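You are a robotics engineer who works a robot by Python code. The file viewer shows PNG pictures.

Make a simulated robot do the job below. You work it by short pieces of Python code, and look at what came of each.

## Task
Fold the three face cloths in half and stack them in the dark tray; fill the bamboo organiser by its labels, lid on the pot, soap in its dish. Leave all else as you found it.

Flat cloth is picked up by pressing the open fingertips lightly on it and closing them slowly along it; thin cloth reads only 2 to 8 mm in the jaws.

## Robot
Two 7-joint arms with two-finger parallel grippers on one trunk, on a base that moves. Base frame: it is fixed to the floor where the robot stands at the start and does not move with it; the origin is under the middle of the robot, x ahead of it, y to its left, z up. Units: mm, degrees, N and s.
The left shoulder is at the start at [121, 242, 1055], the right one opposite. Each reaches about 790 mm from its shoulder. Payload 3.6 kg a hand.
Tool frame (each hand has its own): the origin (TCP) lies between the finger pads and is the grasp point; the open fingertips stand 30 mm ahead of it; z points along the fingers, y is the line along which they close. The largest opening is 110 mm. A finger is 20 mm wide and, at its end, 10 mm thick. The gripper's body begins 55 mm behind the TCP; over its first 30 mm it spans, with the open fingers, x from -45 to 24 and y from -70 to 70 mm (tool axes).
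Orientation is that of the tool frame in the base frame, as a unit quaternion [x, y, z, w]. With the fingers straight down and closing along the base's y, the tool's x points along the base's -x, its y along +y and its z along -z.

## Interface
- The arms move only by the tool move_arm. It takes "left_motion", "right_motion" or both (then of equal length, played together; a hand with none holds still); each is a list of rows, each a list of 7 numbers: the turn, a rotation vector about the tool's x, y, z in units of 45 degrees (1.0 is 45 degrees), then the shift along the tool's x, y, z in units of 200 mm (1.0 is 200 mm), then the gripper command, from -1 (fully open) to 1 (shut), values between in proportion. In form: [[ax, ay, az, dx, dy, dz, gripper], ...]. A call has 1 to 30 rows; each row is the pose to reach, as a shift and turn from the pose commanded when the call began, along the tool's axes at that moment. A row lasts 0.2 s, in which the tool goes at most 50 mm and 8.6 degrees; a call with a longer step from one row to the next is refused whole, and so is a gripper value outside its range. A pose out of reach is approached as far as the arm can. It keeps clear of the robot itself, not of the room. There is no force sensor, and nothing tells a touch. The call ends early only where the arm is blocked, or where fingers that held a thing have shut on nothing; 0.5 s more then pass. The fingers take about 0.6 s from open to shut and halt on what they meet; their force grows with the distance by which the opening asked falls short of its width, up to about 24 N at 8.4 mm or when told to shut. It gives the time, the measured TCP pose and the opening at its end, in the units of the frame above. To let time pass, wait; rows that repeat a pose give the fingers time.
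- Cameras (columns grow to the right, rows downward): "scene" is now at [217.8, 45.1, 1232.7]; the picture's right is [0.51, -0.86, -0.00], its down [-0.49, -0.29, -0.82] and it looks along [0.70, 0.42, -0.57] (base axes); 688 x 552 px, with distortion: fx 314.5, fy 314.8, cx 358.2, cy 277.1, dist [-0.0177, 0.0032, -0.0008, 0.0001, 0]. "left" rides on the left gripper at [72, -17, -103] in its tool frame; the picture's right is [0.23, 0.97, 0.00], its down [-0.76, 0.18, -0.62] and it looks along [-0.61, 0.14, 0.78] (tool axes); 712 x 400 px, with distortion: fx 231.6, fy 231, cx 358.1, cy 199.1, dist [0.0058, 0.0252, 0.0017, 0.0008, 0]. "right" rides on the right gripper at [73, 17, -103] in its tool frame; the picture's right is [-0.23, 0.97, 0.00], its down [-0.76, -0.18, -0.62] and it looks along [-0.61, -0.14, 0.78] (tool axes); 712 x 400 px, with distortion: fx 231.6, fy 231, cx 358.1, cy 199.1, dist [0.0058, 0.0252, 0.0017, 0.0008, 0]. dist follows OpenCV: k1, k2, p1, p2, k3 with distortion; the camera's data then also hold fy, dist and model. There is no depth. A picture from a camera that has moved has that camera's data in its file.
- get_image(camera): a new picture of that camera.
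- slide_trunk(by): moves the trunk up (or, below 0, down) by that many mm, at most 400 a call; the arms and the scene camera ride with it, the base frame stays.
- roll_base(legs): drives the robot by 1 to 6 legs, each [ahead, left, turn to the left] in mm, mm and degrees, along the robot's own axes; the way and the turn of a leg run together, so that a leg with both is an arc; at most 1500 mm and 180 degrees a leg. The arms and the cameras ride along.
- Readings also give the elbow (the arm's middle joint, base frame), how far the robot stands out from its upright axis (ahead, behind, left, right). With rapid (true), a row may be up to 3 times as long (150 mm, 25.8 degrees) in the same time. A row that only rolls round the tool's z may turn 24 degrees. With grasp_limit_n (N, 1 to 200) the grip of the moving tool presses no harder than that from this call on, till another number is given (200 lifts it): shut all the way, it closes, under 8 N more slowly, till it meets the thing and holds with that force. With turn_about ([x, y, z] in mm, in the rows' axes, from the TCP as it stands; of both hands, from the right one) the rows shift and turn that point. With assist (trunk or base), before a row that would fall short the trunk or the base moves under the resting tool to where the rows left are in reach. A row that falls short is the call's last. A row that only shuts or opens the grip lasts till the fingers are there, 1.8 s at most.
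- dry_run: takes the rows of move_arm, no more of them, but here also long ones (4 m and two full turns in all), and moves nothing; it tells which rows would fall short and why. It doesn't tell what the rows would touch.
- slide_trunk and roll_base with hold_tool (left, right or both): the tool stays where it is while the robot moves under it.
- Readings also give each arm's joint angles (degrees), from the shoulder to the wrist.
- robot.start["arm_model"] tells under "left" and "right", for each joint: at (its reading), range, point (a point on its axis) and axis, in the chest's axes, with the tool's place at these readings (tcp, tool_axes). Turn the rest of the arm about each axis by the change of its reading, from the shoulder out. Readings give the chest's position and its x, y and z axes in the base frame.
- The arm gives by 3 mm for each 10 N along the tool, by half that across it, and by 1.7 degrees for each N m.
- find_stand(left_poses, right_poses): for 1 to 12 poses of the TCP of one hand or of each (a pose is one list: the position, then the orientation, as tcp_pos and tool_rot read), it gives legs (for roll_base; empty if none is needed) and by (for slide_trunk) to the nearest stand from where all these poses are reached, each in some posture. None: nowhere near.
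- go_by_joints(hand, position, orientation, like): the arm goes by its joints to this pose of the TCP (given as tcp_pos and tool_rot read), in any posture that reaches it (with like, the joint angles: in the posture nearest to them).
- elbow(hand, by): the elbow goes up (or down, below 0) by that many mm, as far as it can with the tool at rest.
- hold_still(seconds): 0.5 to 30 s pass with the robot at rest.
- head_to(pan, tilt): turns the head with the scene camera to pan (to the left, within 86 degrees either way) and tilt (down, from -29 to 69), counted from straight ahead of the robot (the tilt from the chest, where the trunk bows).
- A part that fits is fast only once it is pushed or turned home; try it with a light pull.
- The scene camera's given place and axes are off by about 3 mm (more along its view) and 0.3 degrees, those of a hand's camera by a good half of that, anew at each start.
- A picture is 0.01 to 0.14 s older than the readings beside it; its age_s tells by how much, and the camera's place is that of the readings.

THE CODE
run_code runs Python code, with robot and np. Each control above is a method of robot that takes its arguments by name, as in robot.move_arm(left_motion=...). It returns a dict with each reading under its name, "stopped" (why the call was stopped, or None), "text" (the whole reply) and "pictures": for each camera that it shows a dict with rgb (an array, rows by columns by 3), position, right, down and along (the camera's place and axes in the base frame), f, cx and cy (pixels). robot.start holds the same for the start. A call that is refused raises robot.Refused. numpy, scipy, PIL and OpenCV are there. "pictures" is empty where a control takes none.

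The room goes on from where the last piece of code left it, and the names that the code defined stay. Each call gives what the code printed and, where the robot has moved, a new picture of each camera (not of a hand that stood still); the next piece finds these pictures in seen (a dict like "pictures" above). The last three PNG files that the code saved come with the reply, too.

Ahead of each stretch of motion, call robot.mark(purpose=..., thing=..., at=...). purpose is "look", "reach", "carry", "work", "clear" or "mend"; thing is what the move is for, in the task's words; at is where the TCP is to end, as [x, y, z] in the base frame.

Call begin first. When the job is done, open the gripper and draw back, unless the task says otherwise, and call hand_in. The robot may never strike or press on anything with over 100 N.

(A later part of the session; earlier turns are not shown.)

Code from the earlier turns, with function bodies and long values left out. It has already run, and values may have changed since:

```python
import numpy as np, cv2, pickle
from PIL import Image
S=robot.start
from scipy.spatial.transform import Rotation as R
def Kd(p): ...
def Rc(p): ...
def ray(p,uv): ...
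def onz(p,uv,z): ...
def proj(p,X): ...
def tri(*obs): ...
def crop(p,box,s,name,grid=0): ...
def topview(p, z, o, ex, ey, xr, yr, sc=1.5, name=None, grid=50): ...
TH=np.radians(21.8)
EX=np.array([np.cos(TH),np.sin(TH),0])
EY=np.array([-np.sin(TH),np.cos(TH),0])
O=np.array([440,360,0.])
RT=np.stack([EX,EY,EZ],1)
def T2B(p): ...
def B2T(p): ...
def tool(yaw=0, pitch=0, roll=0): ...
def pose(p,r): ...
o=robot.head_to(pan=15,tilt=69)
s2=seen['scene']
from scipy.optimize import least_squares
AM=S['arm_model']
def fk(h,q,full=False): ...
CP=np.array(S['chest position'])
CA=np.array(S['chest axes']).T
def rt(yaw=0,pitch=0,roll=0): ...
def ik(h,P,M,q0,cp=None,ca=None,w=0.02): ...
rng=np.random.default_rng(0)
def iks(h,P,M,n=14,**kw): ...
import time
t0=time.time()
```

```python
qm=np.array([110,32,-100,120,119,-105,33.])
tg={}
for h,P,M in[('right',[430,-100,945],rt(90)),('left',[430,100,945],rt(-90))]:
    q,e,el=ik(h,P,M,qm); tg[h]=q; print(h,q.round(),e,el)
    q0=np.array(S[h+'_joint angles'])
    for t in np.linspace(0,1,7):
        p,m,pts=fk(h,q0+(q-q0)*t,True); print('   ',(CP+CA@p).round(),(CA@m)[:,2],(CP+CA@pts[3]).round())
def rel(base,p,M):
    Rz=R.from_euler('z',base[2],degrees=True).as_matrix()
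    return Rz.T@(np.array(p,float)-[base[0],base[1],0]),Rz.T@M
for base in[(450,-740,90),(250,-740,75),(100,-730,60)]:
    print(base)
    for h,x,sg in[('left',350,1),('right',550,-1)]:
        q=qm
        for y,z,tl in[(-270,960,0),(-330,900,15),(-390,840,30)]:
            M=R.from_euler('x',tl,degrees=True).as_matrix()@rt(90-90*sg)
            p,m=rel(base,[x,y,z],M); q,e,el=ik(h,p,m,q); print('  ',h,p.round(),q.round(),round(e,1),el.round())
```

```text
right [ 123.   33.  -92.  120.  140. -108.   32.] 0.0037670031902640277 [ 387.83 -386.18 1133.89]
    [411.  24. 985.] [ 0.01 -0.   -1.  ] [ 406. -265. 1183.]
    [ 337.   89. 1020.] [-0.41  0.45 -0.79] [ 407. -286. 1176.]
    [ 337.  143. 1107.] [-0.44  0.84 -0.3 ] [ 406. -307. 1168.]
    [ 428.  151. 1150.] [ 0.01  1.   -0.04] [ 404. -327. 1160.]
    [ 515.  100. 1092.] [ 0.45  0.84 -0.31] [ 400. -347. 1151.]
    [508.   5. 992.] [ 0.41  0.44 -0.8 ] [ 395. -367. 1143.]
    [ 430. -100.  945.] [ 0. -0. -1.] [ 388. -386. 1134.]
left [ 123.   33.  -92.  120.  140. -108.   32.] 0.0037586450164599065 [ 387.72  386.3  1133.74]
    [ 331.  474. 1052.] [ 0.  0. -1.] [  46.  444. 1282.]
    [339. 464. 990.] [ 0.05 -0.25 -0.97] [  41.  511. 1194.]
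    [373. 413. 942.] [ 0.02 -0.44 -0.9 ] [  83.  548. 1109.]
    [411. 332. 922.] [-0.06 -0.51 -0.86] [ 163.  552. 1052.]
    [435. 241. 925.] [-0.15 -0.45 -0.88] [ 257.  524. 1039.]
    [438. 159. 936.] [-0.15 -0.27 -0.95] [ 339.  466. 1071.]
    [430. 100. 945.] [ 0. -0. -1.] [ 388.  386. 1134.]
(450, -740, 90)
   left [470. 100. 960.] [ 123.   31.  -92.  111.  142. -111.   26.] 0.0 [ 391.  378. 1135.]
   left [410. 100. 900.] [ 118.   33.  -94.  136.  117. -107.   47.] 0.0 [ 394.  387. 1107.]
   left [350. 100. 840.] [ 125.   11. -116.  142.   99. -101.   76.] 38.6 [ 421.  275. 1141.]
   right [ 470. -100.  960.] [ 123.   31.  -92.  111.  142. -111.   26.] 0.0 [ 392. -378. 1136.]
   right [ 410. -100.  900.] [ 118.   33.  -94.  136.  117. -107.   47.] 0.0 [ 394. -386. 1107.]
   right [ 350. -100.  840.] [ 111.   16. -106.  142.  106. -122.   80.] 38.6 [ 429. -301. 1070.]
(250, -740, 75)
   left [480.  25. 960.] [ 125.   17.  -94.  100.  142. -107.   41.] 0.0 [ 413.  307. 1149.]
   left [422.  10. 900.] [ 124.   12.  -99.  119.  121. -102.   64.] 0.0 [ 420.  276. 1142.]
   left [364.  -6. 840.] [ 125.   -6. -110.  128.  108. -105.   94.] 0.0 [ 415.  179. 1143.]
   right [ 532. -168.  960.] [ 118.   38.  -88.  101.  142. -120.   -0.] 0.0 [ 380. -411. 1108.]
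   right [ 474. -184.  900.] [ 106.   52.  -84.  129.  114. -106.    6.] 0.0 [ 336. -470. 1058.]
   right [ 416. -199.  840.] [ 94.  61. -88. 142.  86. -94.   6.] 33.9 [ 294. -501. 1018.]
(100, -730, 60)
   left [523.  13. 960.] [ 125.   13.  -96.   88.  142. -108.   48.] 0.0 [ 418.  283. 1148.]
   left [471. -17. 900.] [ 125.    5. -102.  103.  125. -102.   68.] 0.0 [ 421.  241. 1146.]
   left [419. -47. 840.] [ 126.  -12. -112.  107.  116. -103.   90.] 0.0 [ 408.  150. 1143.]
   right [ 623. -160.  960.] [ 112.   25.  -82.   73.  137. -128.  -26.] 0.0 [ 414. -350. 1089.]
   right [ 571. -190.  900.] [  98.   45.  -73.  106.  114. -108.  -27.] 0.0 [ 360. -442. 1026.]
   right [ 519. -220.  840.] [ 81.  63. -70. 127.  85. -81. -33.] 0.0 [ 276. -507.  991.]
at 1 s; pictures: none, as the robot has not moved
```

```python
from scipy.interpolate import PchipInterpolator, CubicHermiteSpline
ST=dict(S); CMD={}; GW={'left':110.,'right':110.}
def upd(o,sync=True):
    for k,v in o.items():
        if k not in('pictures','text'): ST[k]=v
    if sync: CMD.clear()
    return o
def meas(h):
    return np.array(ST[h+'_tcp_pos'],float),R.from_quat(ST[h+'_tool_rot']).as_matrix()
def cur(h,cmd=True):
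    P,M=CMD[h] if (cmd and h in CMD) else meas(h)
    return B2T(P),RT.T@M
def baseT():
    x,y,a=ST['robot x, y, heading']; p=B2T([x,y,0]); return np.array([p[0],p[1],a-np.degrees(TH)])
def show():
    for h in('left','right'):
        P,M=cur(h,False); d=''
        if h in CMD: d='err %s'%((P-cur(h)[0]).round(1),)
        print(h,P.round(1),'z',M[:,2].round(3),'x',M[:,0].round(3),'w',ST[h+'_grip_width'],np.round(ST[h+'_joint angles']),d)
    print('base',baseT().round(1),'t',ST['clock'],'stopped',ST.get('stopped'),'chest',ST['chest position'],'trunk',ST['trunk travel left (down, up)'])
def mark(purpose,thing,at): robot.mark(purpose=purpose,thing=thing,at=[float(v) for v in T2B(at)])
def legs_to(*stands):
    b=baseT(); L=[]
    for s_ in stands:
        s_=np.array(s_,float); a=np.radians(b[2]); d=s_[:2]-b[:2]
        L.append([float(d[0]*np.cos(a)+d[1]*np.sin(a)),float(-d[0]*np.sin(a)+d[1]*np.cos(a)),float(s_[2]-b[2])]); b=s_
    return L
def interp(P0,M0,w0,keys,ns):
    t=np.r_[0,np.cumsum(ns)]; Ps=np.array([P0]+[k[0] for k in keys],float)
    Ms=[M0]+[k[1] for k in keys]; ws=[w0]+[k[2] for k in keys]
    tt=np.arange(1,t[-1]+1)
    def sp(Y):
        d=PchipInterpolator(t,Y,axis=0).derivative()(t) if len(t)>2 else np.zeros_like(Y)
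        d[0]=(Y[1]-Y[0])/ns[0]*.4; d[-1]=(Y[-1]-Y[-2])/ns[-1]*.3
        return CubicHermiteSpline(t,Y,d,axis=0)(tt)
    P=sp(Ps); rv=[R.from_matrix(Ms[i+1]@Ms[i].T).as_rotvec() for i in range(len(keys))]
    cum=np.r_[0,np.cumsum([np.linalg.norm(v)+1e-6 for v in rv])]; u=np.interp(sp(cum[:,None])[:,0],cum,np.arange(len(cum)))
    M=[]
    for x in u:
        i=min(int(x),len(keys)-1); M.append(R.from_rotvec(rv[i]*(x-i)).as_matrix()@Ms[i])
    return P,M,np.interp(tt,t,ws)
def plan(v=36,vr=6.5,n=None,**hk):
    # hk: left/right = list of keys (P,M,w); None keeps the value before
    K={}
    for h,keys in hk.items():
        P,M=cur(h); w=GW[h]; K[h]=[(P,M,w)]
        for k in keys:
            P=P if k[0] is None else np.array(k[0],float); M=M if k[1] is None else k[1]; w=w if k[2] is None else k[2]
            K[h].append((P,M,w))
    m=len(next(iter(K.values())))-1; ns=[]
    for i in range(m):
        a=1
        for h in K:
            a=max(a,np.linalg.norm(K[h][i+1][0]-K[h][i][0])/v,np.degrees(R.from_matrix(K[h][i+1][1]@K[h][i][1].T).magnitude())/vr)
        ns.append(int(np.ceil(a)) if (n is None or n[i] is None) else n[i])
    for it in range(40):
        out={h:interp(*K[h][0],K[h][1:],ns) for h in K}; bad=set(); t=np.cumsum(ns)
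        for h,(P,M,w) in out.items():
            Pp,Mp=K[h][0][:2]
            for j in range(len(P)):
                if np.linalg.norm(P[j]-Pp)>48.5 or np.degrees(R.from_matrix(M[j]@Mp.T).magnitude())>8.4: bad.add(int(np.searchsorted(t,j+1)))
                Pp,Mp=P[j],M[j]
        if not bad: break
        for b in bad: ns[b]+=1
    return out
def rows_of(P0,M0,P,M,w):
    return [[float(x) for x in np.r_[R.from_matrix(M0.T@m).as_rotvec(degrees=True)/45,M0.T@(p-P0)/200,np.clip(1-2*ww/110,-1,1)]] for p,m,ww in zip(P,M,w)]
def dry(out):
    N=len(next(iter(out.values()))[0]); idx=list(range(N)) if N<=30 else list(np.linspace(0,N-1,30).round().astype(int))
    kw={h+'_motion':[rows_of(*cur(h),*out[h])[i] for i in idx] for h in out}
    o=robot.dry_run(**kw); print('dry',N,'rows:',o['text']); return o
PIC={}
def run(out,**opt):
    N=len(next(iter(out.values()))[0]); parts=int(np.ceil(N/30)); ed=np.linspace(0,N,parts+1).round().astype(int)
    for a,b in zip(ed[:-1],ed[1:]):
        kw={h+'_motion':rows_of(*cur(h),out[h][0][a:b],out[h][1][a:b],out[h][2][a:b]) for h in out}
        o=robot.move_arm(**kw,**opt); upd(o,False); PIC.update(o['pictures'])
        for h in out: CMD[h]=(T2B(out[h][0][b-1]),RT@out[h][1][b-1]); GW[h]=float(out[h][2][b-1])
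        if o['stopped']:
            print('STOPPED',o['stopped']); CMD.clear(); raise RuntimeError(o['text'])
    return o
def gbj(h,P,M,like=None):
    kw={} if like is None else {'like':[float(x) for x in like]}
    return upd(robot.go_by_joints(hand=h,position=[float(x) for x in P],orientation=[float(x) for x in R.from_matrix(M).as_quat()],**kw))
upd(o)
mark('reach','white face cloth',[155,196,830])
o=gbj('right',[430,-102,950],rt(90),tg['right']); print(o['stopped'])
mark('reach','white face cloth',[155,396,830])
o=gbj('left',[430,98,950],rt(-90),tg['left']); print(o['stopped'])
show()
```

```text
None
None
left [-106.1 -239.2  950.1] z [-0.  0. -1.] x [0.37 0.93 0.  ] w 110.0 [ 124.   32.  -93.  120.  140. -107.   31.] 
right [-180.9 -425.7  949.9] z [ 0.  0. -1.] x [-0.37 -0.93 -0.  ] w 110.0 [ 124.   33.  -93.  121.  140. -106.   31.] 
base [-543.6 -172.2  -21.7] t 11.2 stopped None chest [103.2, -0.3, 1065.2] trunk [-173.0, 590.0]
at 11 s; pictures: scene, right, left
```

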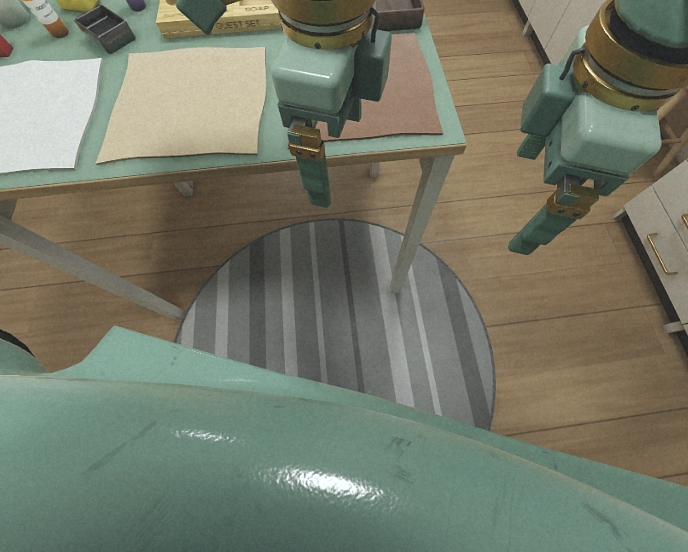

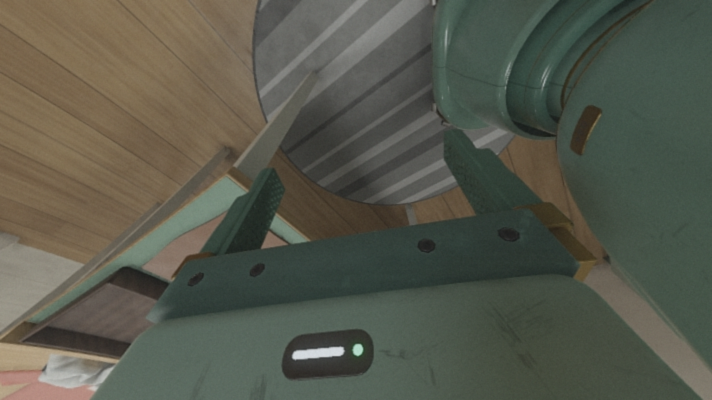

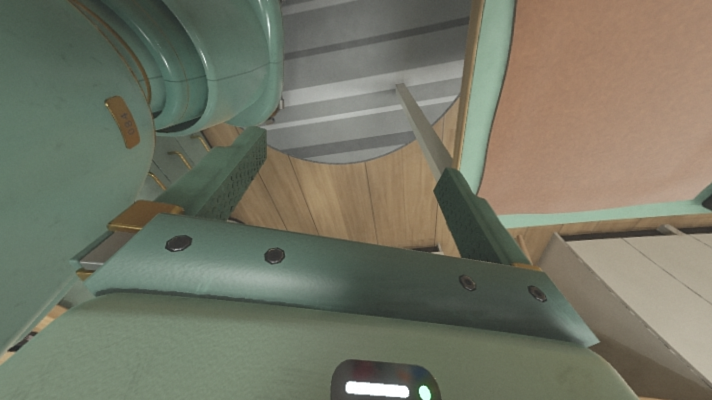

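```python
r1,l1=seen['right'],seen['left']
for nm,p,uvs in[('r',r1,[(435,5),(433,60),(433,100),(445,122),(470,128),(520,135),(511,140),(557,140),(562,100),(563,180),(605,258)]),('l',l1,[(281,5),(284,60),(282,100),(270,118),(220,123),(155,140),(150,100),(150,180)])]:
    for uv in uvs: print(nm,uv,[onz(p,uv,z)[:2].round() for z in(0,150,300,600,780,900)])
crop(r1,(400,0,712,300),3,'a.png',20);crop(l1,(0,0,312,300),3,'b.png',20);
```

```text
r (435, 5) [array([ 154., -131.]), array([ 191., -137.]), array([ 227., -144.]), array([ 301., -156.]), array([ 346., -164.]), array([ 375., -169.])]
r (433, 60) [array([163.,  31.]), array([198.,   2.]), array([234., -28.]), array([305., -87.]), array([ 348., -122.]), array([ 376., -145.])]
r (433, 100) [array([166., 182.]), array([202., 132.]), array([237.,  81.]), array([307., -21.]), array([349., -83.]), array([ 377., -123.])]
r (445, 122) [array([116., 293.]), array([158., 227.]), array([201., 160.]), array([285.,  26.]), array([336., -54.]), array([ 370., -107.])]
r (470, 128) [array([  4., 349.]), array([ 62., 274.]), array([120., 200.]), array([237.,  50.]), array([307., -39.]), array([353., -99.])]
r (520, 135) [array([-224.,  440.]), array([-133.,  352.]), array([-43., 264.]), array([139.,  89.]), array([248., -16.]), array([320., -86.])]
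r (511, 140) [array([-188.,  457.]), array([-103.,  367.]), array([-17., 276.]), array([154.,  96.]), array([257., -12.]), array([325., -84.])]
r (557, 140) [array([-393.,  507.]), array([-278.,  410.]), array([-163.,  313.]), array([ 66., 118.]), array([204.,   2.]), array([296., -76.])]
r (562, 100) [array([-358.,  314.]), array([-248.,  245.]), array([-138.,  175.]), array([81., 35.]), array([213., -48.]), array([ 301., -104.])]
r (563, 180) [array([-489.,  764.]), array([-360.,  631.]), array([-232.,  497.]), array([ 25., 229.]), array([179.,  68.]), array([282., -39.])]
r (605, 258) [array([-939., 1541.]), array([-746., 1297.]), array([-554., 1052.]), array([-168.,  563.]), array([ 63., 269.]), array([217.,  74.])]
l (281, 5) [array([150., 127.]), array([187., 133.]), array([225., 139.]), array([300., 151.]), array([345., 159.]), array([375., 164.])]
l (284, 60) [array([163., -35.]), array([199.,  -6.]), array([234.,  24.]), array([306.,  82.]), array([348., 117.]), array([377., 140.])]
l (282, 100) [array([ 159., -188.]), array([ 196., -137.]), array([232., -86.]), array([304.,  16.]), array([347.,  77.]), array([376., 118.])]
l (270, 118) [array([ 109., -281.]), array([ 152., -216.]), array([ 195., -152.]), array([282., -24.]), array([334.,  53.]), array([369., 104.])]
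l (220, 123) [array([-113., -358.]), array([ -38., -283.]), array([  37., -208.]), array([187., -57.]), array([277.,  33.]), array([337.,  93.])]
l (155, 140) [array([-417., -519.]), array([-299., -421.]), array([-181., -323.]), array([  56., -127.]), array([198.,  -9.]), array([292.,  69.])]
l (150, 100) [array([-380., -325.]), array([-267., -254.]), array([-154., -184.]), array([ 72., -43.]), array([207.,  41.]), array([298.,  98.])]
l (150, 180) [array([-510., -776.]), array([-379., -642.]), array([-247., -507.]), array([  16., -238.]), array([173., -76.]), array([279.,  32.])]
at 11 s; pictures: a.png, b.png
```

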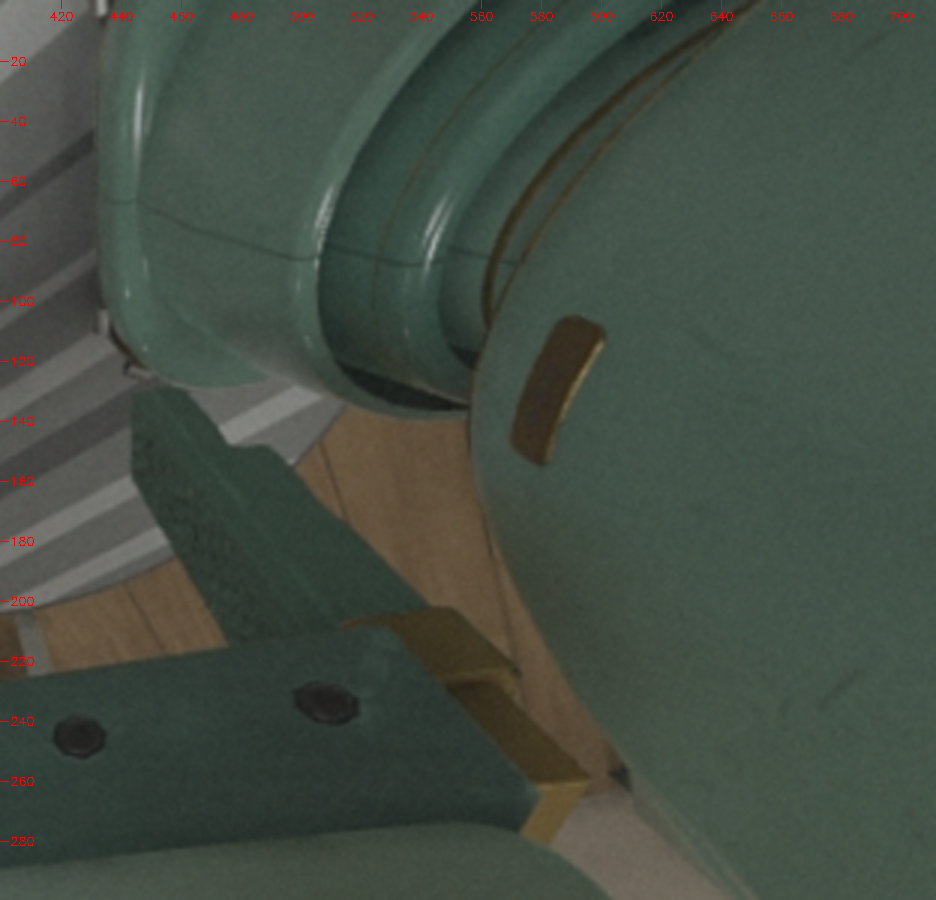

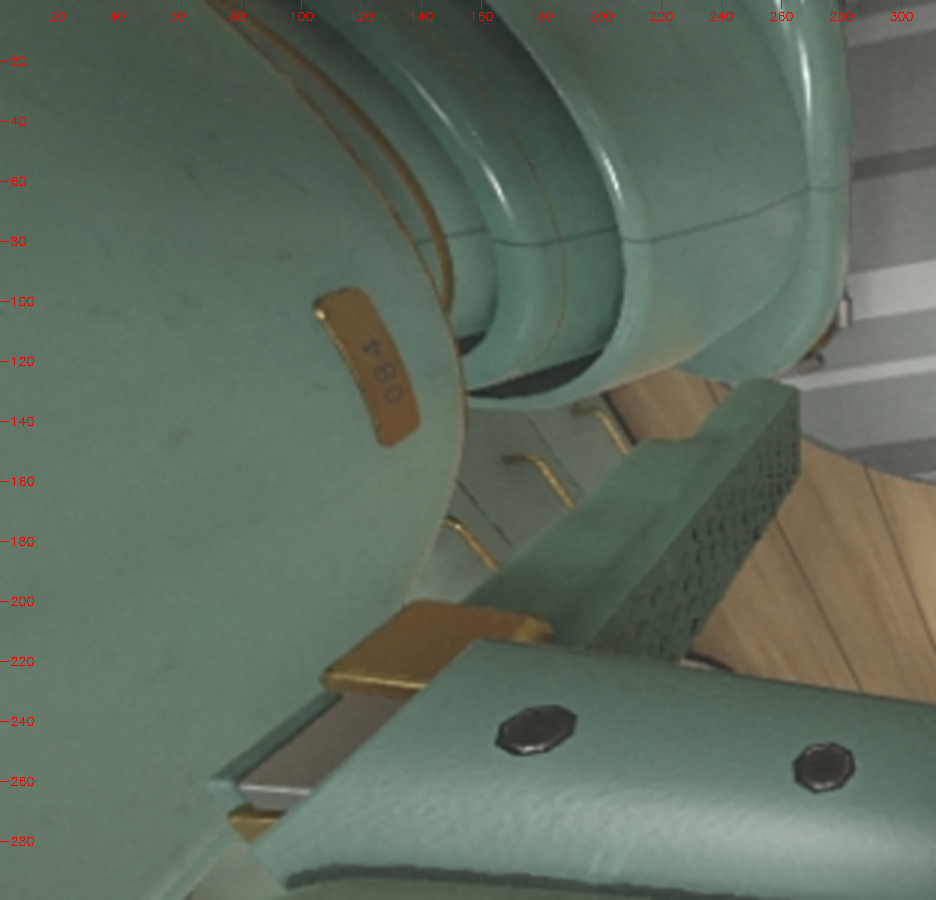

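```python
for a,b in[((434,67),(282,62)),((446,68),(269,63)),((505,85),(207,79)),((541,88),(164,80)),((552,84),(158,76)),((572,88),(138,81)),((586,130),(122,122)),((557,143),(155,137))]:
    print(a,b,tri((r1,a),(l1,b)))
```

```text
(434, 67) (282, 62) (array([214.8,   4.4, 235.9]), [1.3, 1.3])
(446, 68) (269, 63) (array([192.9,   3.8, 288.5]), [2.4, 2.4])
(505, 85) (207, 79) (array([151.8,   2.5, 546. ]), [3.5, 3.5])
(541, 88) (164, 80) (array([118.1,   3.1, 606.5]), [6.9, 6.9])
(552, 84) (158, 76) (array([100.2,   3.4, 597.6]), [3.5, 3.5])
(572, 88) (138, 81) (array([ 96.5,   2.3, 637.8]), [3.1, 3.1])
(586, 130) (122, 122) (array([165.6,   2.3, 771.4]), [2.6, 2.6])
(557, 143) (155, 137) (array([207.2,   1.1, 788.2]), [1.5, 1.5])
at 11 s; pictures: none, as the robot has not moved
```

```python
def legs_to(*stands):
    b=baseT(); L=[]
    for s_ in stands:
        s_=np.array(s_,float); a=np.radians(b[2]); d=s_[:2]-b[:2]; th=np.radians(s_[2]-b[2])
        d=np.array([d[0]*np.cos(a)+d[1]*np.sin(a),-d[0]*np.sin(a)+d[1]*np.cos(a)])
        if abs(th)>1e-4: d=np.linalg.solve(np.array([[np.sin(th),-(1-np.cos(th))],[1-np.cos(th),np.sin(th)]])/th,d)
        L.append([float(d[0]),float(d[1]),float(np.degrees(th))]); b=s_
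    return L
def roll(*stands,**kw):
    o=upd(robot.roll_base(legs=legs_to(*stands),**kw)); PIC.update(o['pictures']); print('roll',baseT().round(1),o['stopped'],ST['clock']); return o
mark('reach','white face cloth',[155,296,950])
roll((-400,80,0))
b=baseT()
if np.hypot(b[0]+400,b[1]-80)<25:
    roll((-275,296,0))
upd(robot.head_to(pan=0,tilt=48))
show()
```

```text
roll [-396.5   76.     0.2] None 13.7
roll [-275.8  300.2    0.2] None 16.9
left [154.8 400.1 949.8] z [-0. -0. -1.] x [-0.  1. -0.] w 110.0 [ 126.   30.  -93.  121.  141. -107.   33.] 
right [154.8 199.1 949.8] z [ 0.  0. -1.] x [-0. -1. -0.] w 110.0 [ 125.   36.  -93.  124.  140. -106.   31.] 
base [-275.8  300.6    0.2] t 18.1 stopped None chest [170.5, 589.2, 1063.1] trunk [-172.0, 591.0]
at 18 s; pictures: scene, right, left
```

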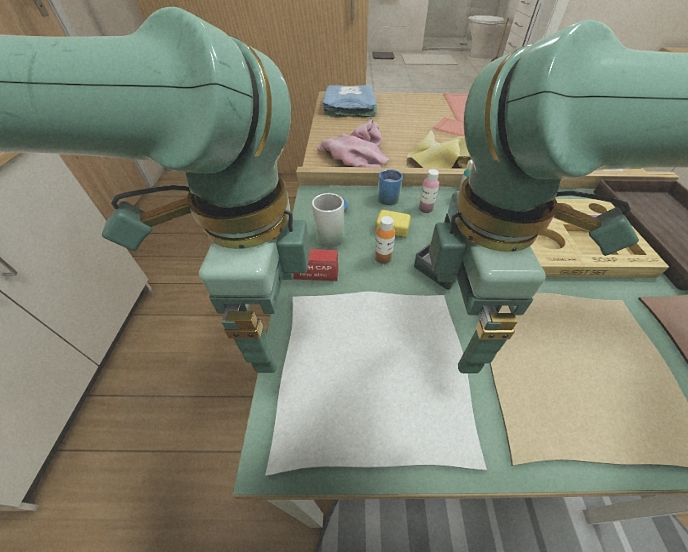

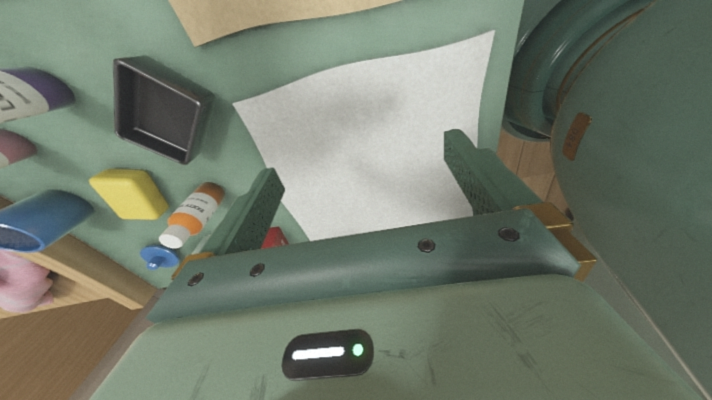

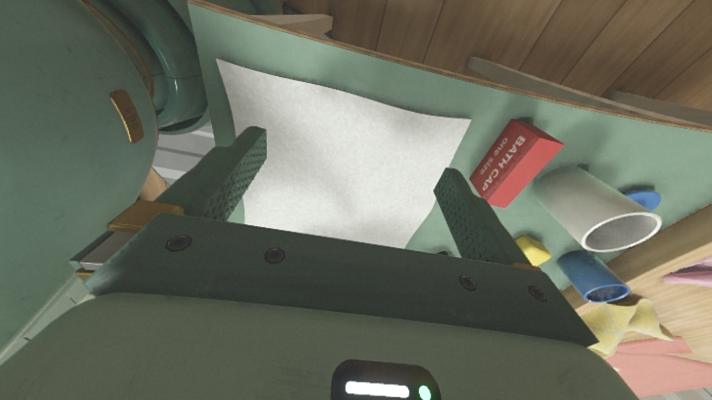

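```python
P1=dict(seen); s,l,r=P1['scene'],P1['left'],P1['right']
def triT(*obs):
    X,e=tri(*obs); return B2T(X).round(1),e
def onT(p,uv,z): return B2T(onz(p,uv,z)).round(1)
def tiles(items,name,h=14,s=12):
    out=[]
    for p,uv in items:
        im=cv2.copyMakeBorder(p['rgb'],h+2,h+2,h+2,h+2,cv2.BORDER_CONSTANT); u,v=int(round(uv[0])),int(round(uv[1]))
        c=cv2.resize(im[v+2:v+2*h+3,u+2:u+2*h+3],None,fx=s,fy=s,interpolation=cv2.INTER_CUBIC)
        cv2.drawMarker(c,(int((uv[0]-u+h+.5)*s),int((uv[1]-v+h+.5)*s)),(255,0,0),cv2.MARKER_CROSS,14,1); cv2.putText(c,'%.1f,%.1f'%tuple(uv),(4,14),0,.5,(255,255,0),1); out.append(c)
    while len(out)%4: out.append(out[0]*0)
    Image.fromarray(np.concatenate([np.concatenate(out[i:i+4],1) for i in range(0,len(out),4)],0)).save(name)
obs=[[(s,(266,474)),(l,(216,58))],[(s,(292.5,296)),(l,(471,119.5))],[(s,(486,469.5)),(r,(494.5,29.5))],[(s,(444.5,295)),(r,(232,103.5))]]
for ob in obs: print(triT(*ob),[onT(p,uv,802) for p,uv in ob])
tiles([x for ob in obs for x in ob],'a.png')
ims=[topview(p,802,O,EX,EY,(-20,330),(120,470),1.5,None,50) for p in (s,l,r)]
Image.fromarray(np.concatenate(ims,1)).save('b.png')
```

```text
(array([ 20.1, 410.8, 808.7]), [0.2, 0.2]) [array([ 21. , 412.5, 802. ]), array([ 17., 409., 802.])]
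(array([271.4, 415. , 808.1]), [2.3, 2.3]) [array([273.6, 417.1, 802. ]), array([277.3, 412.5, 802. ])]
(array([ 26. , 164.8, 801.7]), [0.7, 0.7]) [array([ 25.5, 164.3, 802. ]), array([ 26.6, 165.3, 802. ])]
(array([279.6, 166.5, 802.6]), [1.9, 1.9]) [array([277.8, 166. , 802. ]), array([282. , 167.3, 802. ])]
at 18 s; pictures: a.png, b.png
```

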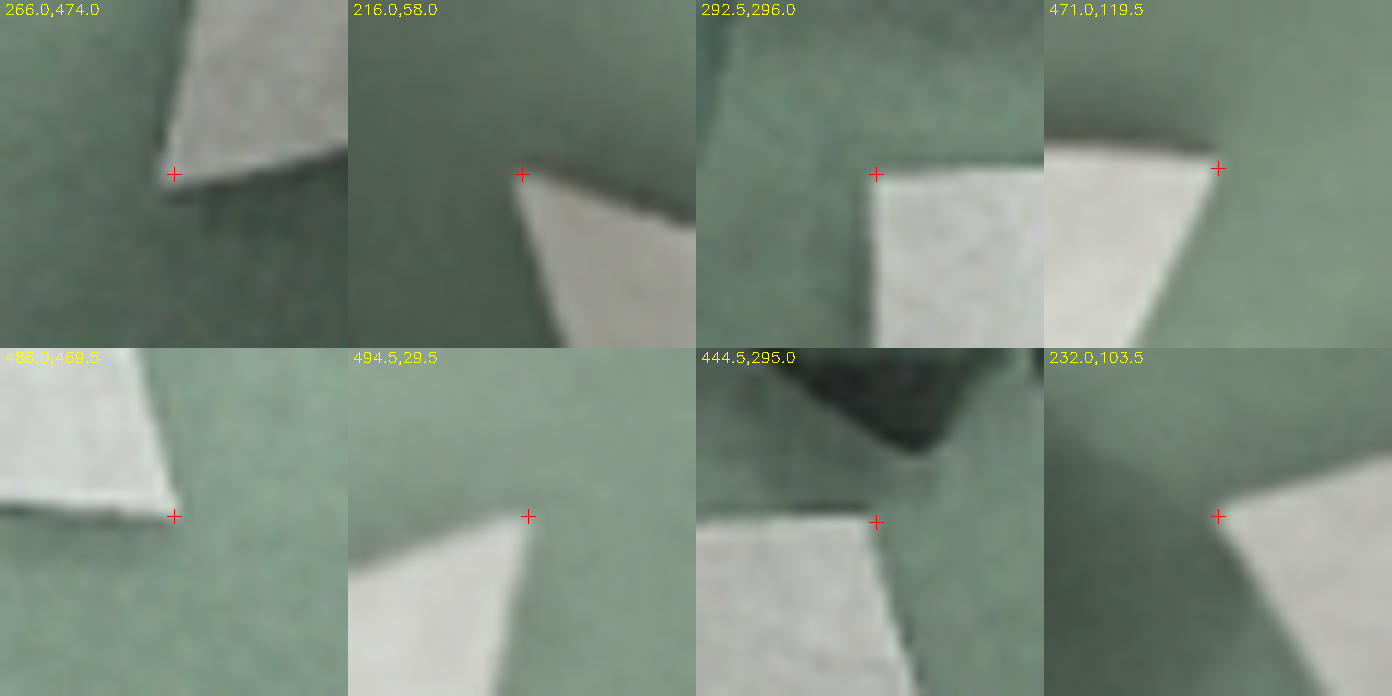

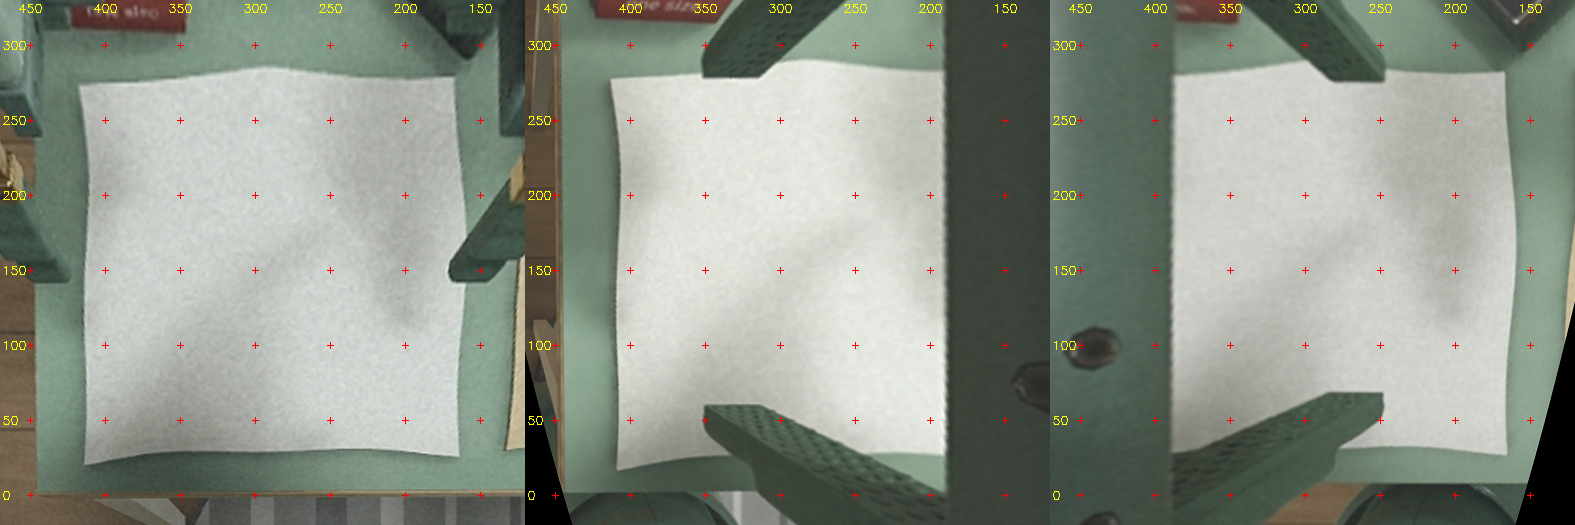

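```python
ML,MR=rt(-90),rt(90)
mark('reach','white face cloth',[152,286,858])
out=plan(left=[([149,385,858],ML,44)],right=[([155,187,858],MR,44)],n=[5])
run(out); show(); P2=dict(PIC)
```

```text
left [148.6 384.6 857.5] z [-0. -0. -1.] x [-0.  1. -0.] w 43.8 [ 113.   27.  -98.  122.  123. -100.   36.] err [-0.4 -0.4 -0.5]
right [154.3 185.5 857.9] z [-0.01 -0.   -1.  ] x [-0. -1.  0.] w 44.0 [ 112.   38.  -97.  127.  122. -101.   29.] err [-0.7 -1.5 -0.1]
base [-275.8  300.6    0.2] t 20.2 stopped None chest [170.5, 589.1, 1063.1] trunk [-172.0, 591.0]
at 20 s; pictures: scene, right, left
```

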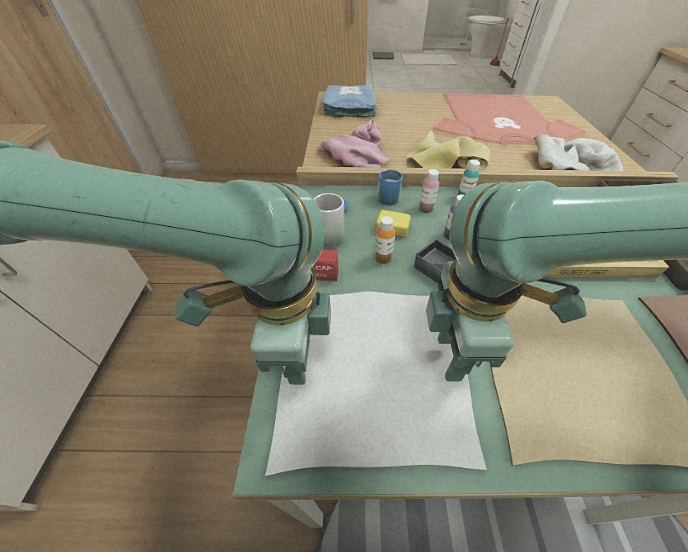

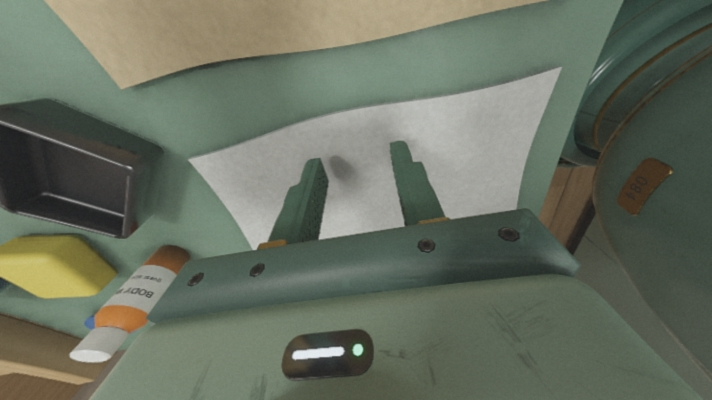

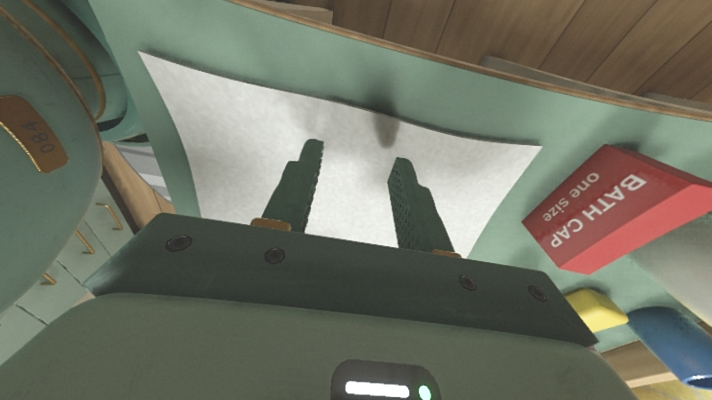

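```python
l2,r2=P2['left'],P2['right']
obs=[[(l,(215.4,57.6)),(l2,(138,51))],[(l,(471.4,118.8)),(l2,(541.5,146))],[(r,(494.8,29.0)),(r2,(561,67))],[(r,(231.8,102.8)),(r2,(188,159.5))]]
tiles([x for ob in obs for x in ob],'a.png')
for ob in obs: print(triT(*ob))
def hz(oa,ob):
    zs=np.arange(780,830,.1)
    e=[np.linalg.norm(onz(*oa[0],z)-onz(*ob[0],z))-np.linalg.norm(onz(*oa[1],z)-onz(*ob[1],z)) for z in zs]
    z=zs[np.argmin(np.abs(e))]; return z,np.linalg.norm(onz(*oa[0],z)-onz(*ob[0],z))
print(hz(obs[0],obs[1]),hz(obs[2],obs[3]))
# fingertip check
for h,p in(('left',l2),('right',r2)):
    P,M=meas(h); w=ST[h+'_grip_width']/2
    pts=[P+M@np.array([10,sy*(w+d),30]) for sy in(-1,1) for d in(0,10)]
    uv=proj(p,pts); print(h,uv)
    c=crop(p,(280,110,440,210),8,'x.png')
    for u,v in uv: cv2.drawMarker(c,(int((u-280+.5)*8),int((v-110+.5)*8)),(255,0,0),cv2.MARKER_CROSS,14,1)
    Image.fromarray(c).save('f_%s.png'%h)
import os; os.remove('x.png')
```

```text
Traceback (most recent call last):
  File "code16", line 2, in <module>
    l2,r2=P2['left'],P2['right']
          ~~^^^^^^^^
KeyError: 'left'
at 20 s; pictures: none, as the robot has not moved
```

```python
print(PIC.keys(),seen.keys())
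P2=dict(seen)
l2,r2=P2['left'],P2['right']
obs=[[(l,(215.4,57.6)),(l2,(138,51))],[(l,(471.4,118.8)),(l2,(541.5,146))],[(r,(494.8,29.0)),(r2,(561,67))],[(r,(231.8,102.8)),(r2,(188,159.5))]]
tiles([x for ob in obs for x in ob],'a.png')
for ob in obs: print(triT(*ob))
def hz(oa,ob):
    zs=np.arange(780,830,.1)
    e=[np.linalg.norm(onz(*oa[0],z)-onz(*ob[0],z))-np.linalg.norm(onz(*oa[1],z)-onz(*ob[1],z)) for z in zs]
    z=zs[np.argmin(np.abs(e))]; return z,np.linalg.norm(onz(*oa[0],z)-onz(*ob[0],z))
print(hz(obs[0],obs[1]),hz(obs[2],obs[3]))
cs=[]
for h,p in(('left',l2),('right',r2)):
    P,M=meas(h); w=ST[h+'_grip_width']/2
    pts=[P+M@np.array([10,sy*(w+d),30]) for sy in(-1,1) for d in(0,10)]
    uv=proj(p,pts); print(h,uv)
    c=crop(p,(280,120,440,190),8,'b.png')
    for u,v in uv: cv2.drawMarker(c,(int((u-280+.5)*8),int((v-120+.5)*8)),(255,0,0),cv2.MARKER_CROSS,14,1)
    cs.append(c)
Image.fromarray(np.concatenate(cs,0)).save('b.png')
```

```text
dict_keys([]) dict_keys(['scene', 'right', 'left'])
(array([ 19.9, 410.9, 809. ]), [0.0, 0.0])
(array([273.1, 414.9, 809.5]), [0.1, 0.1])
(array([ 27.4, 165.1, 803.7]), [0.5, 0.5])
(array([278.4, 166.1, 807.6]), [0.3, 0.3])
(np.float64(809.3000000000067), np.float64(253.268774965591)) (np.float64(804.3000000000055), np.float64(253.05504670471691))
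left [[326.6  138.15]
 [310.16 134.6 ]
 [394.84 152.88]
 [409.64 156.07]]
right [[320.66 154.66]
 [305.86 157.82]
 [389.36 139.99]
 [405.87 136.46]]
at 20 s; pictures: a.png, b.png
```

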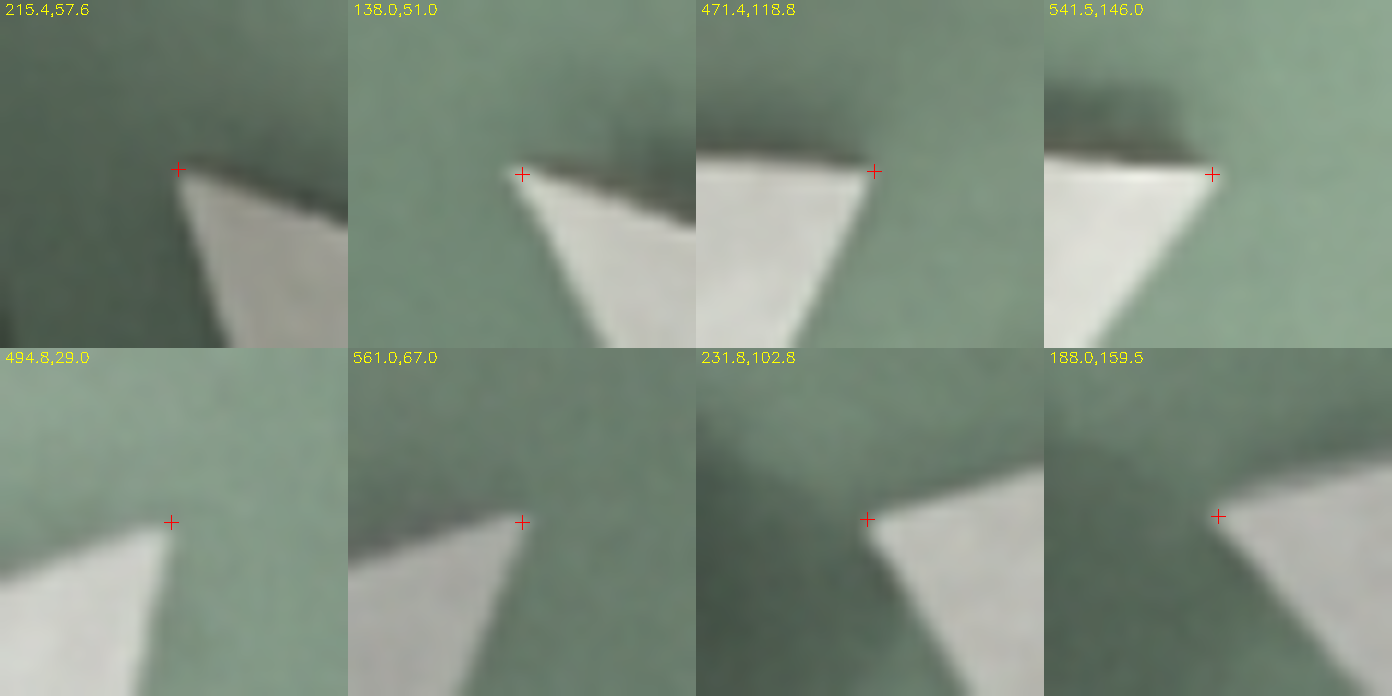

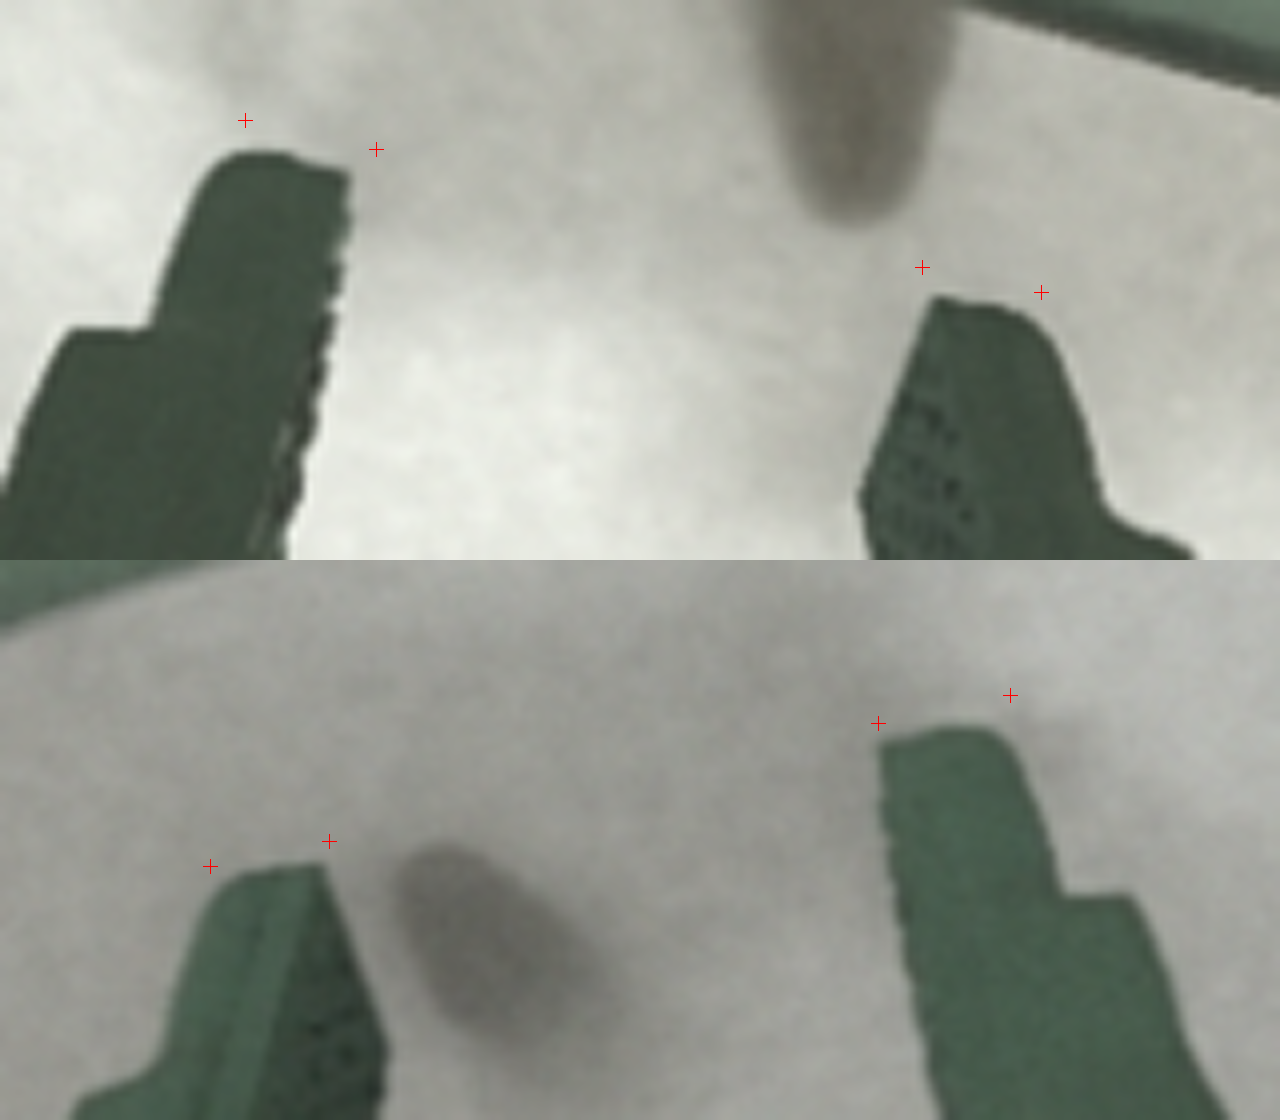

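```python
mark('reach','white face cloth',[152,286,835])
out=plan(left=[([149,385,837],ML,44)],right=[([155,188,832],MR,44)],n=[4])
run(out); show()
```

```text
left [148.6 383.2 837.8] z [ 0.  0. -1.] x [-0.  1.  0.] w 43.8 [110.  27. -99. 122. 119. -99.  36.] err [-0.4 -1.8  0.8]
right [154.2 186.3 836.7] z [ 0.   -0.01 -1.  ] x [-0.   -1.    0.01] w 44.0 [ 109.   38.  -98.  126.  117. -100.   29.] err [-0.8 -1.7  4.7]
base [-275.8  300.6    0.2] t 22.0 stopped None chest [169.7, 588.8, 1063.3] trunk [-172.0, 591.0]
at 22 s; pictures: scene, right, left
```

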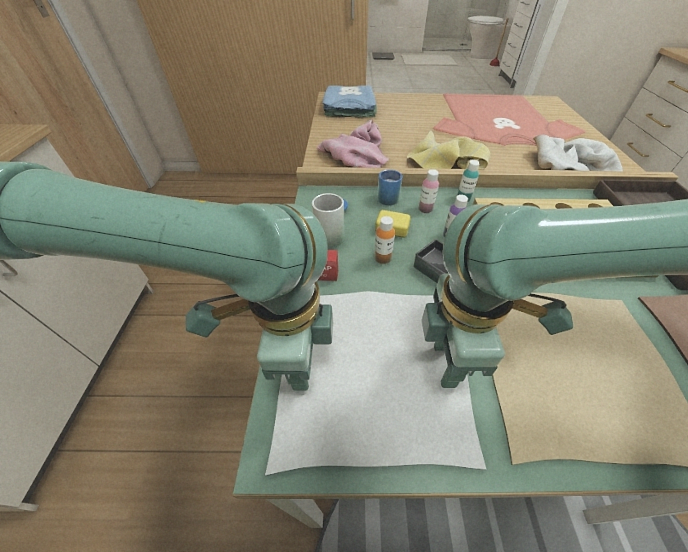

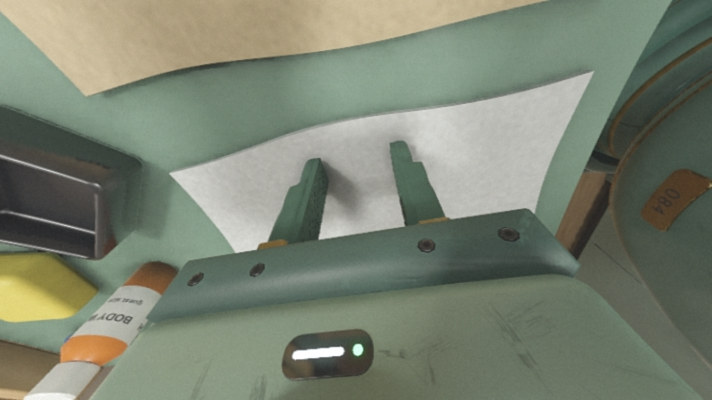

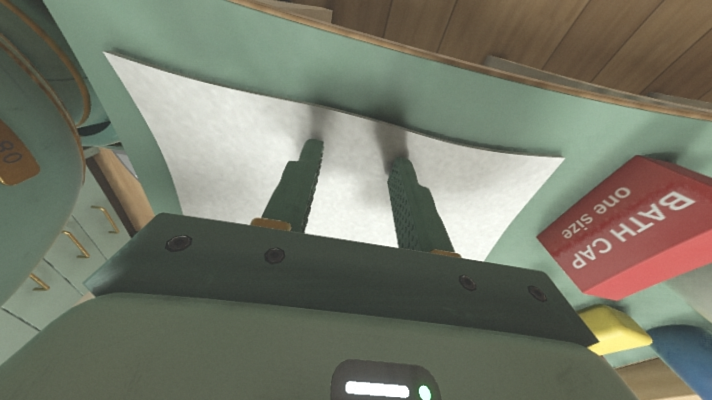

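```python
mark('work','white face cloth',[152,286,835])
out=plan(left=[([149,385,836],ML,42),(None,None,8),(None,None,0),(None,None,0)],right=[([155,188,834.7],MR,42),(None,None,8),(None,None,0),(None,None,0)],n=[1,7,1,2])
run(out); show()
```

```text
left [149.  383.1 836.5] z [ 0.  0. -1.] x [0.01 1.   0.  ] w 0.0 [110.  27. -99. 122. 119. -99.  35.] err [ 0.  -1.9  0.5]
right [152.5 187.1 838.4] z [-0.01  0.   -1.  ] x [-0. -1. -0.] w 4.8 [109.  38. -98. 126. 118. -99.  29.] err [-2.5 -0.9  3.7]
base [-275.8  300.6    0.2] t 30.2 stopped None chest [169.4, 589.2, 1063.3] trunk [-172.0, 591.0]
at 30 s; pictures: scene, right, left
```

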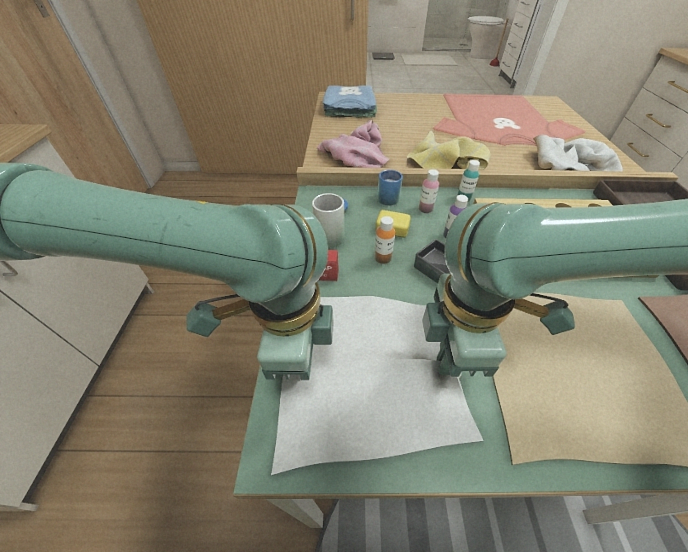

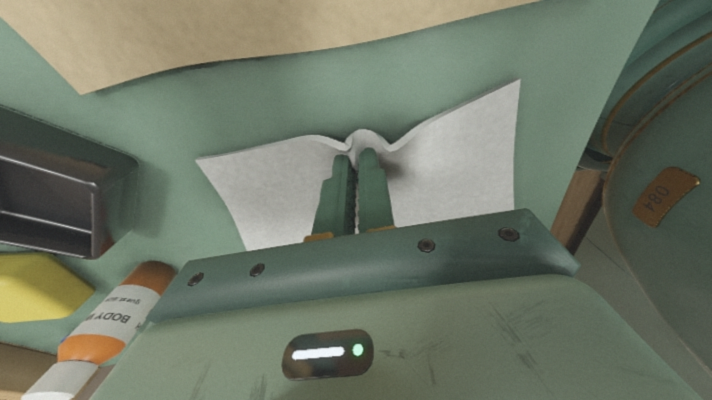

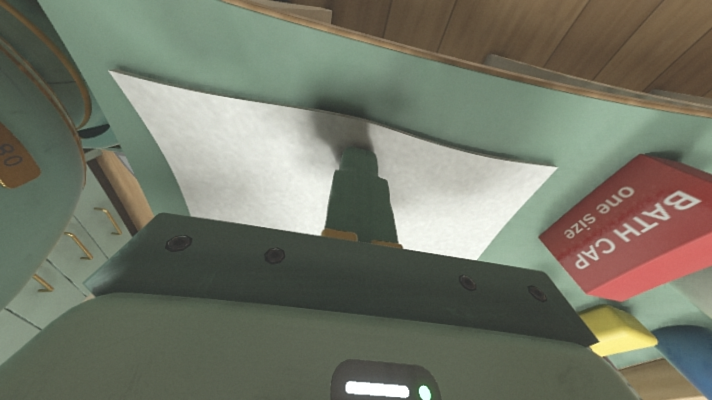

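```python
P3=dict(seen)
ims=[topview(P3[c],z,O,EX,EY,(-20,330),(120,470),1.5,None,50) for c,z in (('scene',806),('left',808),('right',806))]
Image.fromarray(np.concatenate(ims,1)).save('b.png')
print(onT(P3['left'],(108,71),808),onT(P3['left'],(557,167),808),onT(P3['right'],(521,78),806),onT(P3['right'],(194.5,160),806))
crop(P3['right'],(170,60,550,260),4,'a.png',20);
```

```text
[ 18.8 403.6 808. ] [275.2 407.  808. ] [ 58.3 160.2 806. ] [255.6 163.  806. ]
at 30 s; pictures: b.png, a.png
```

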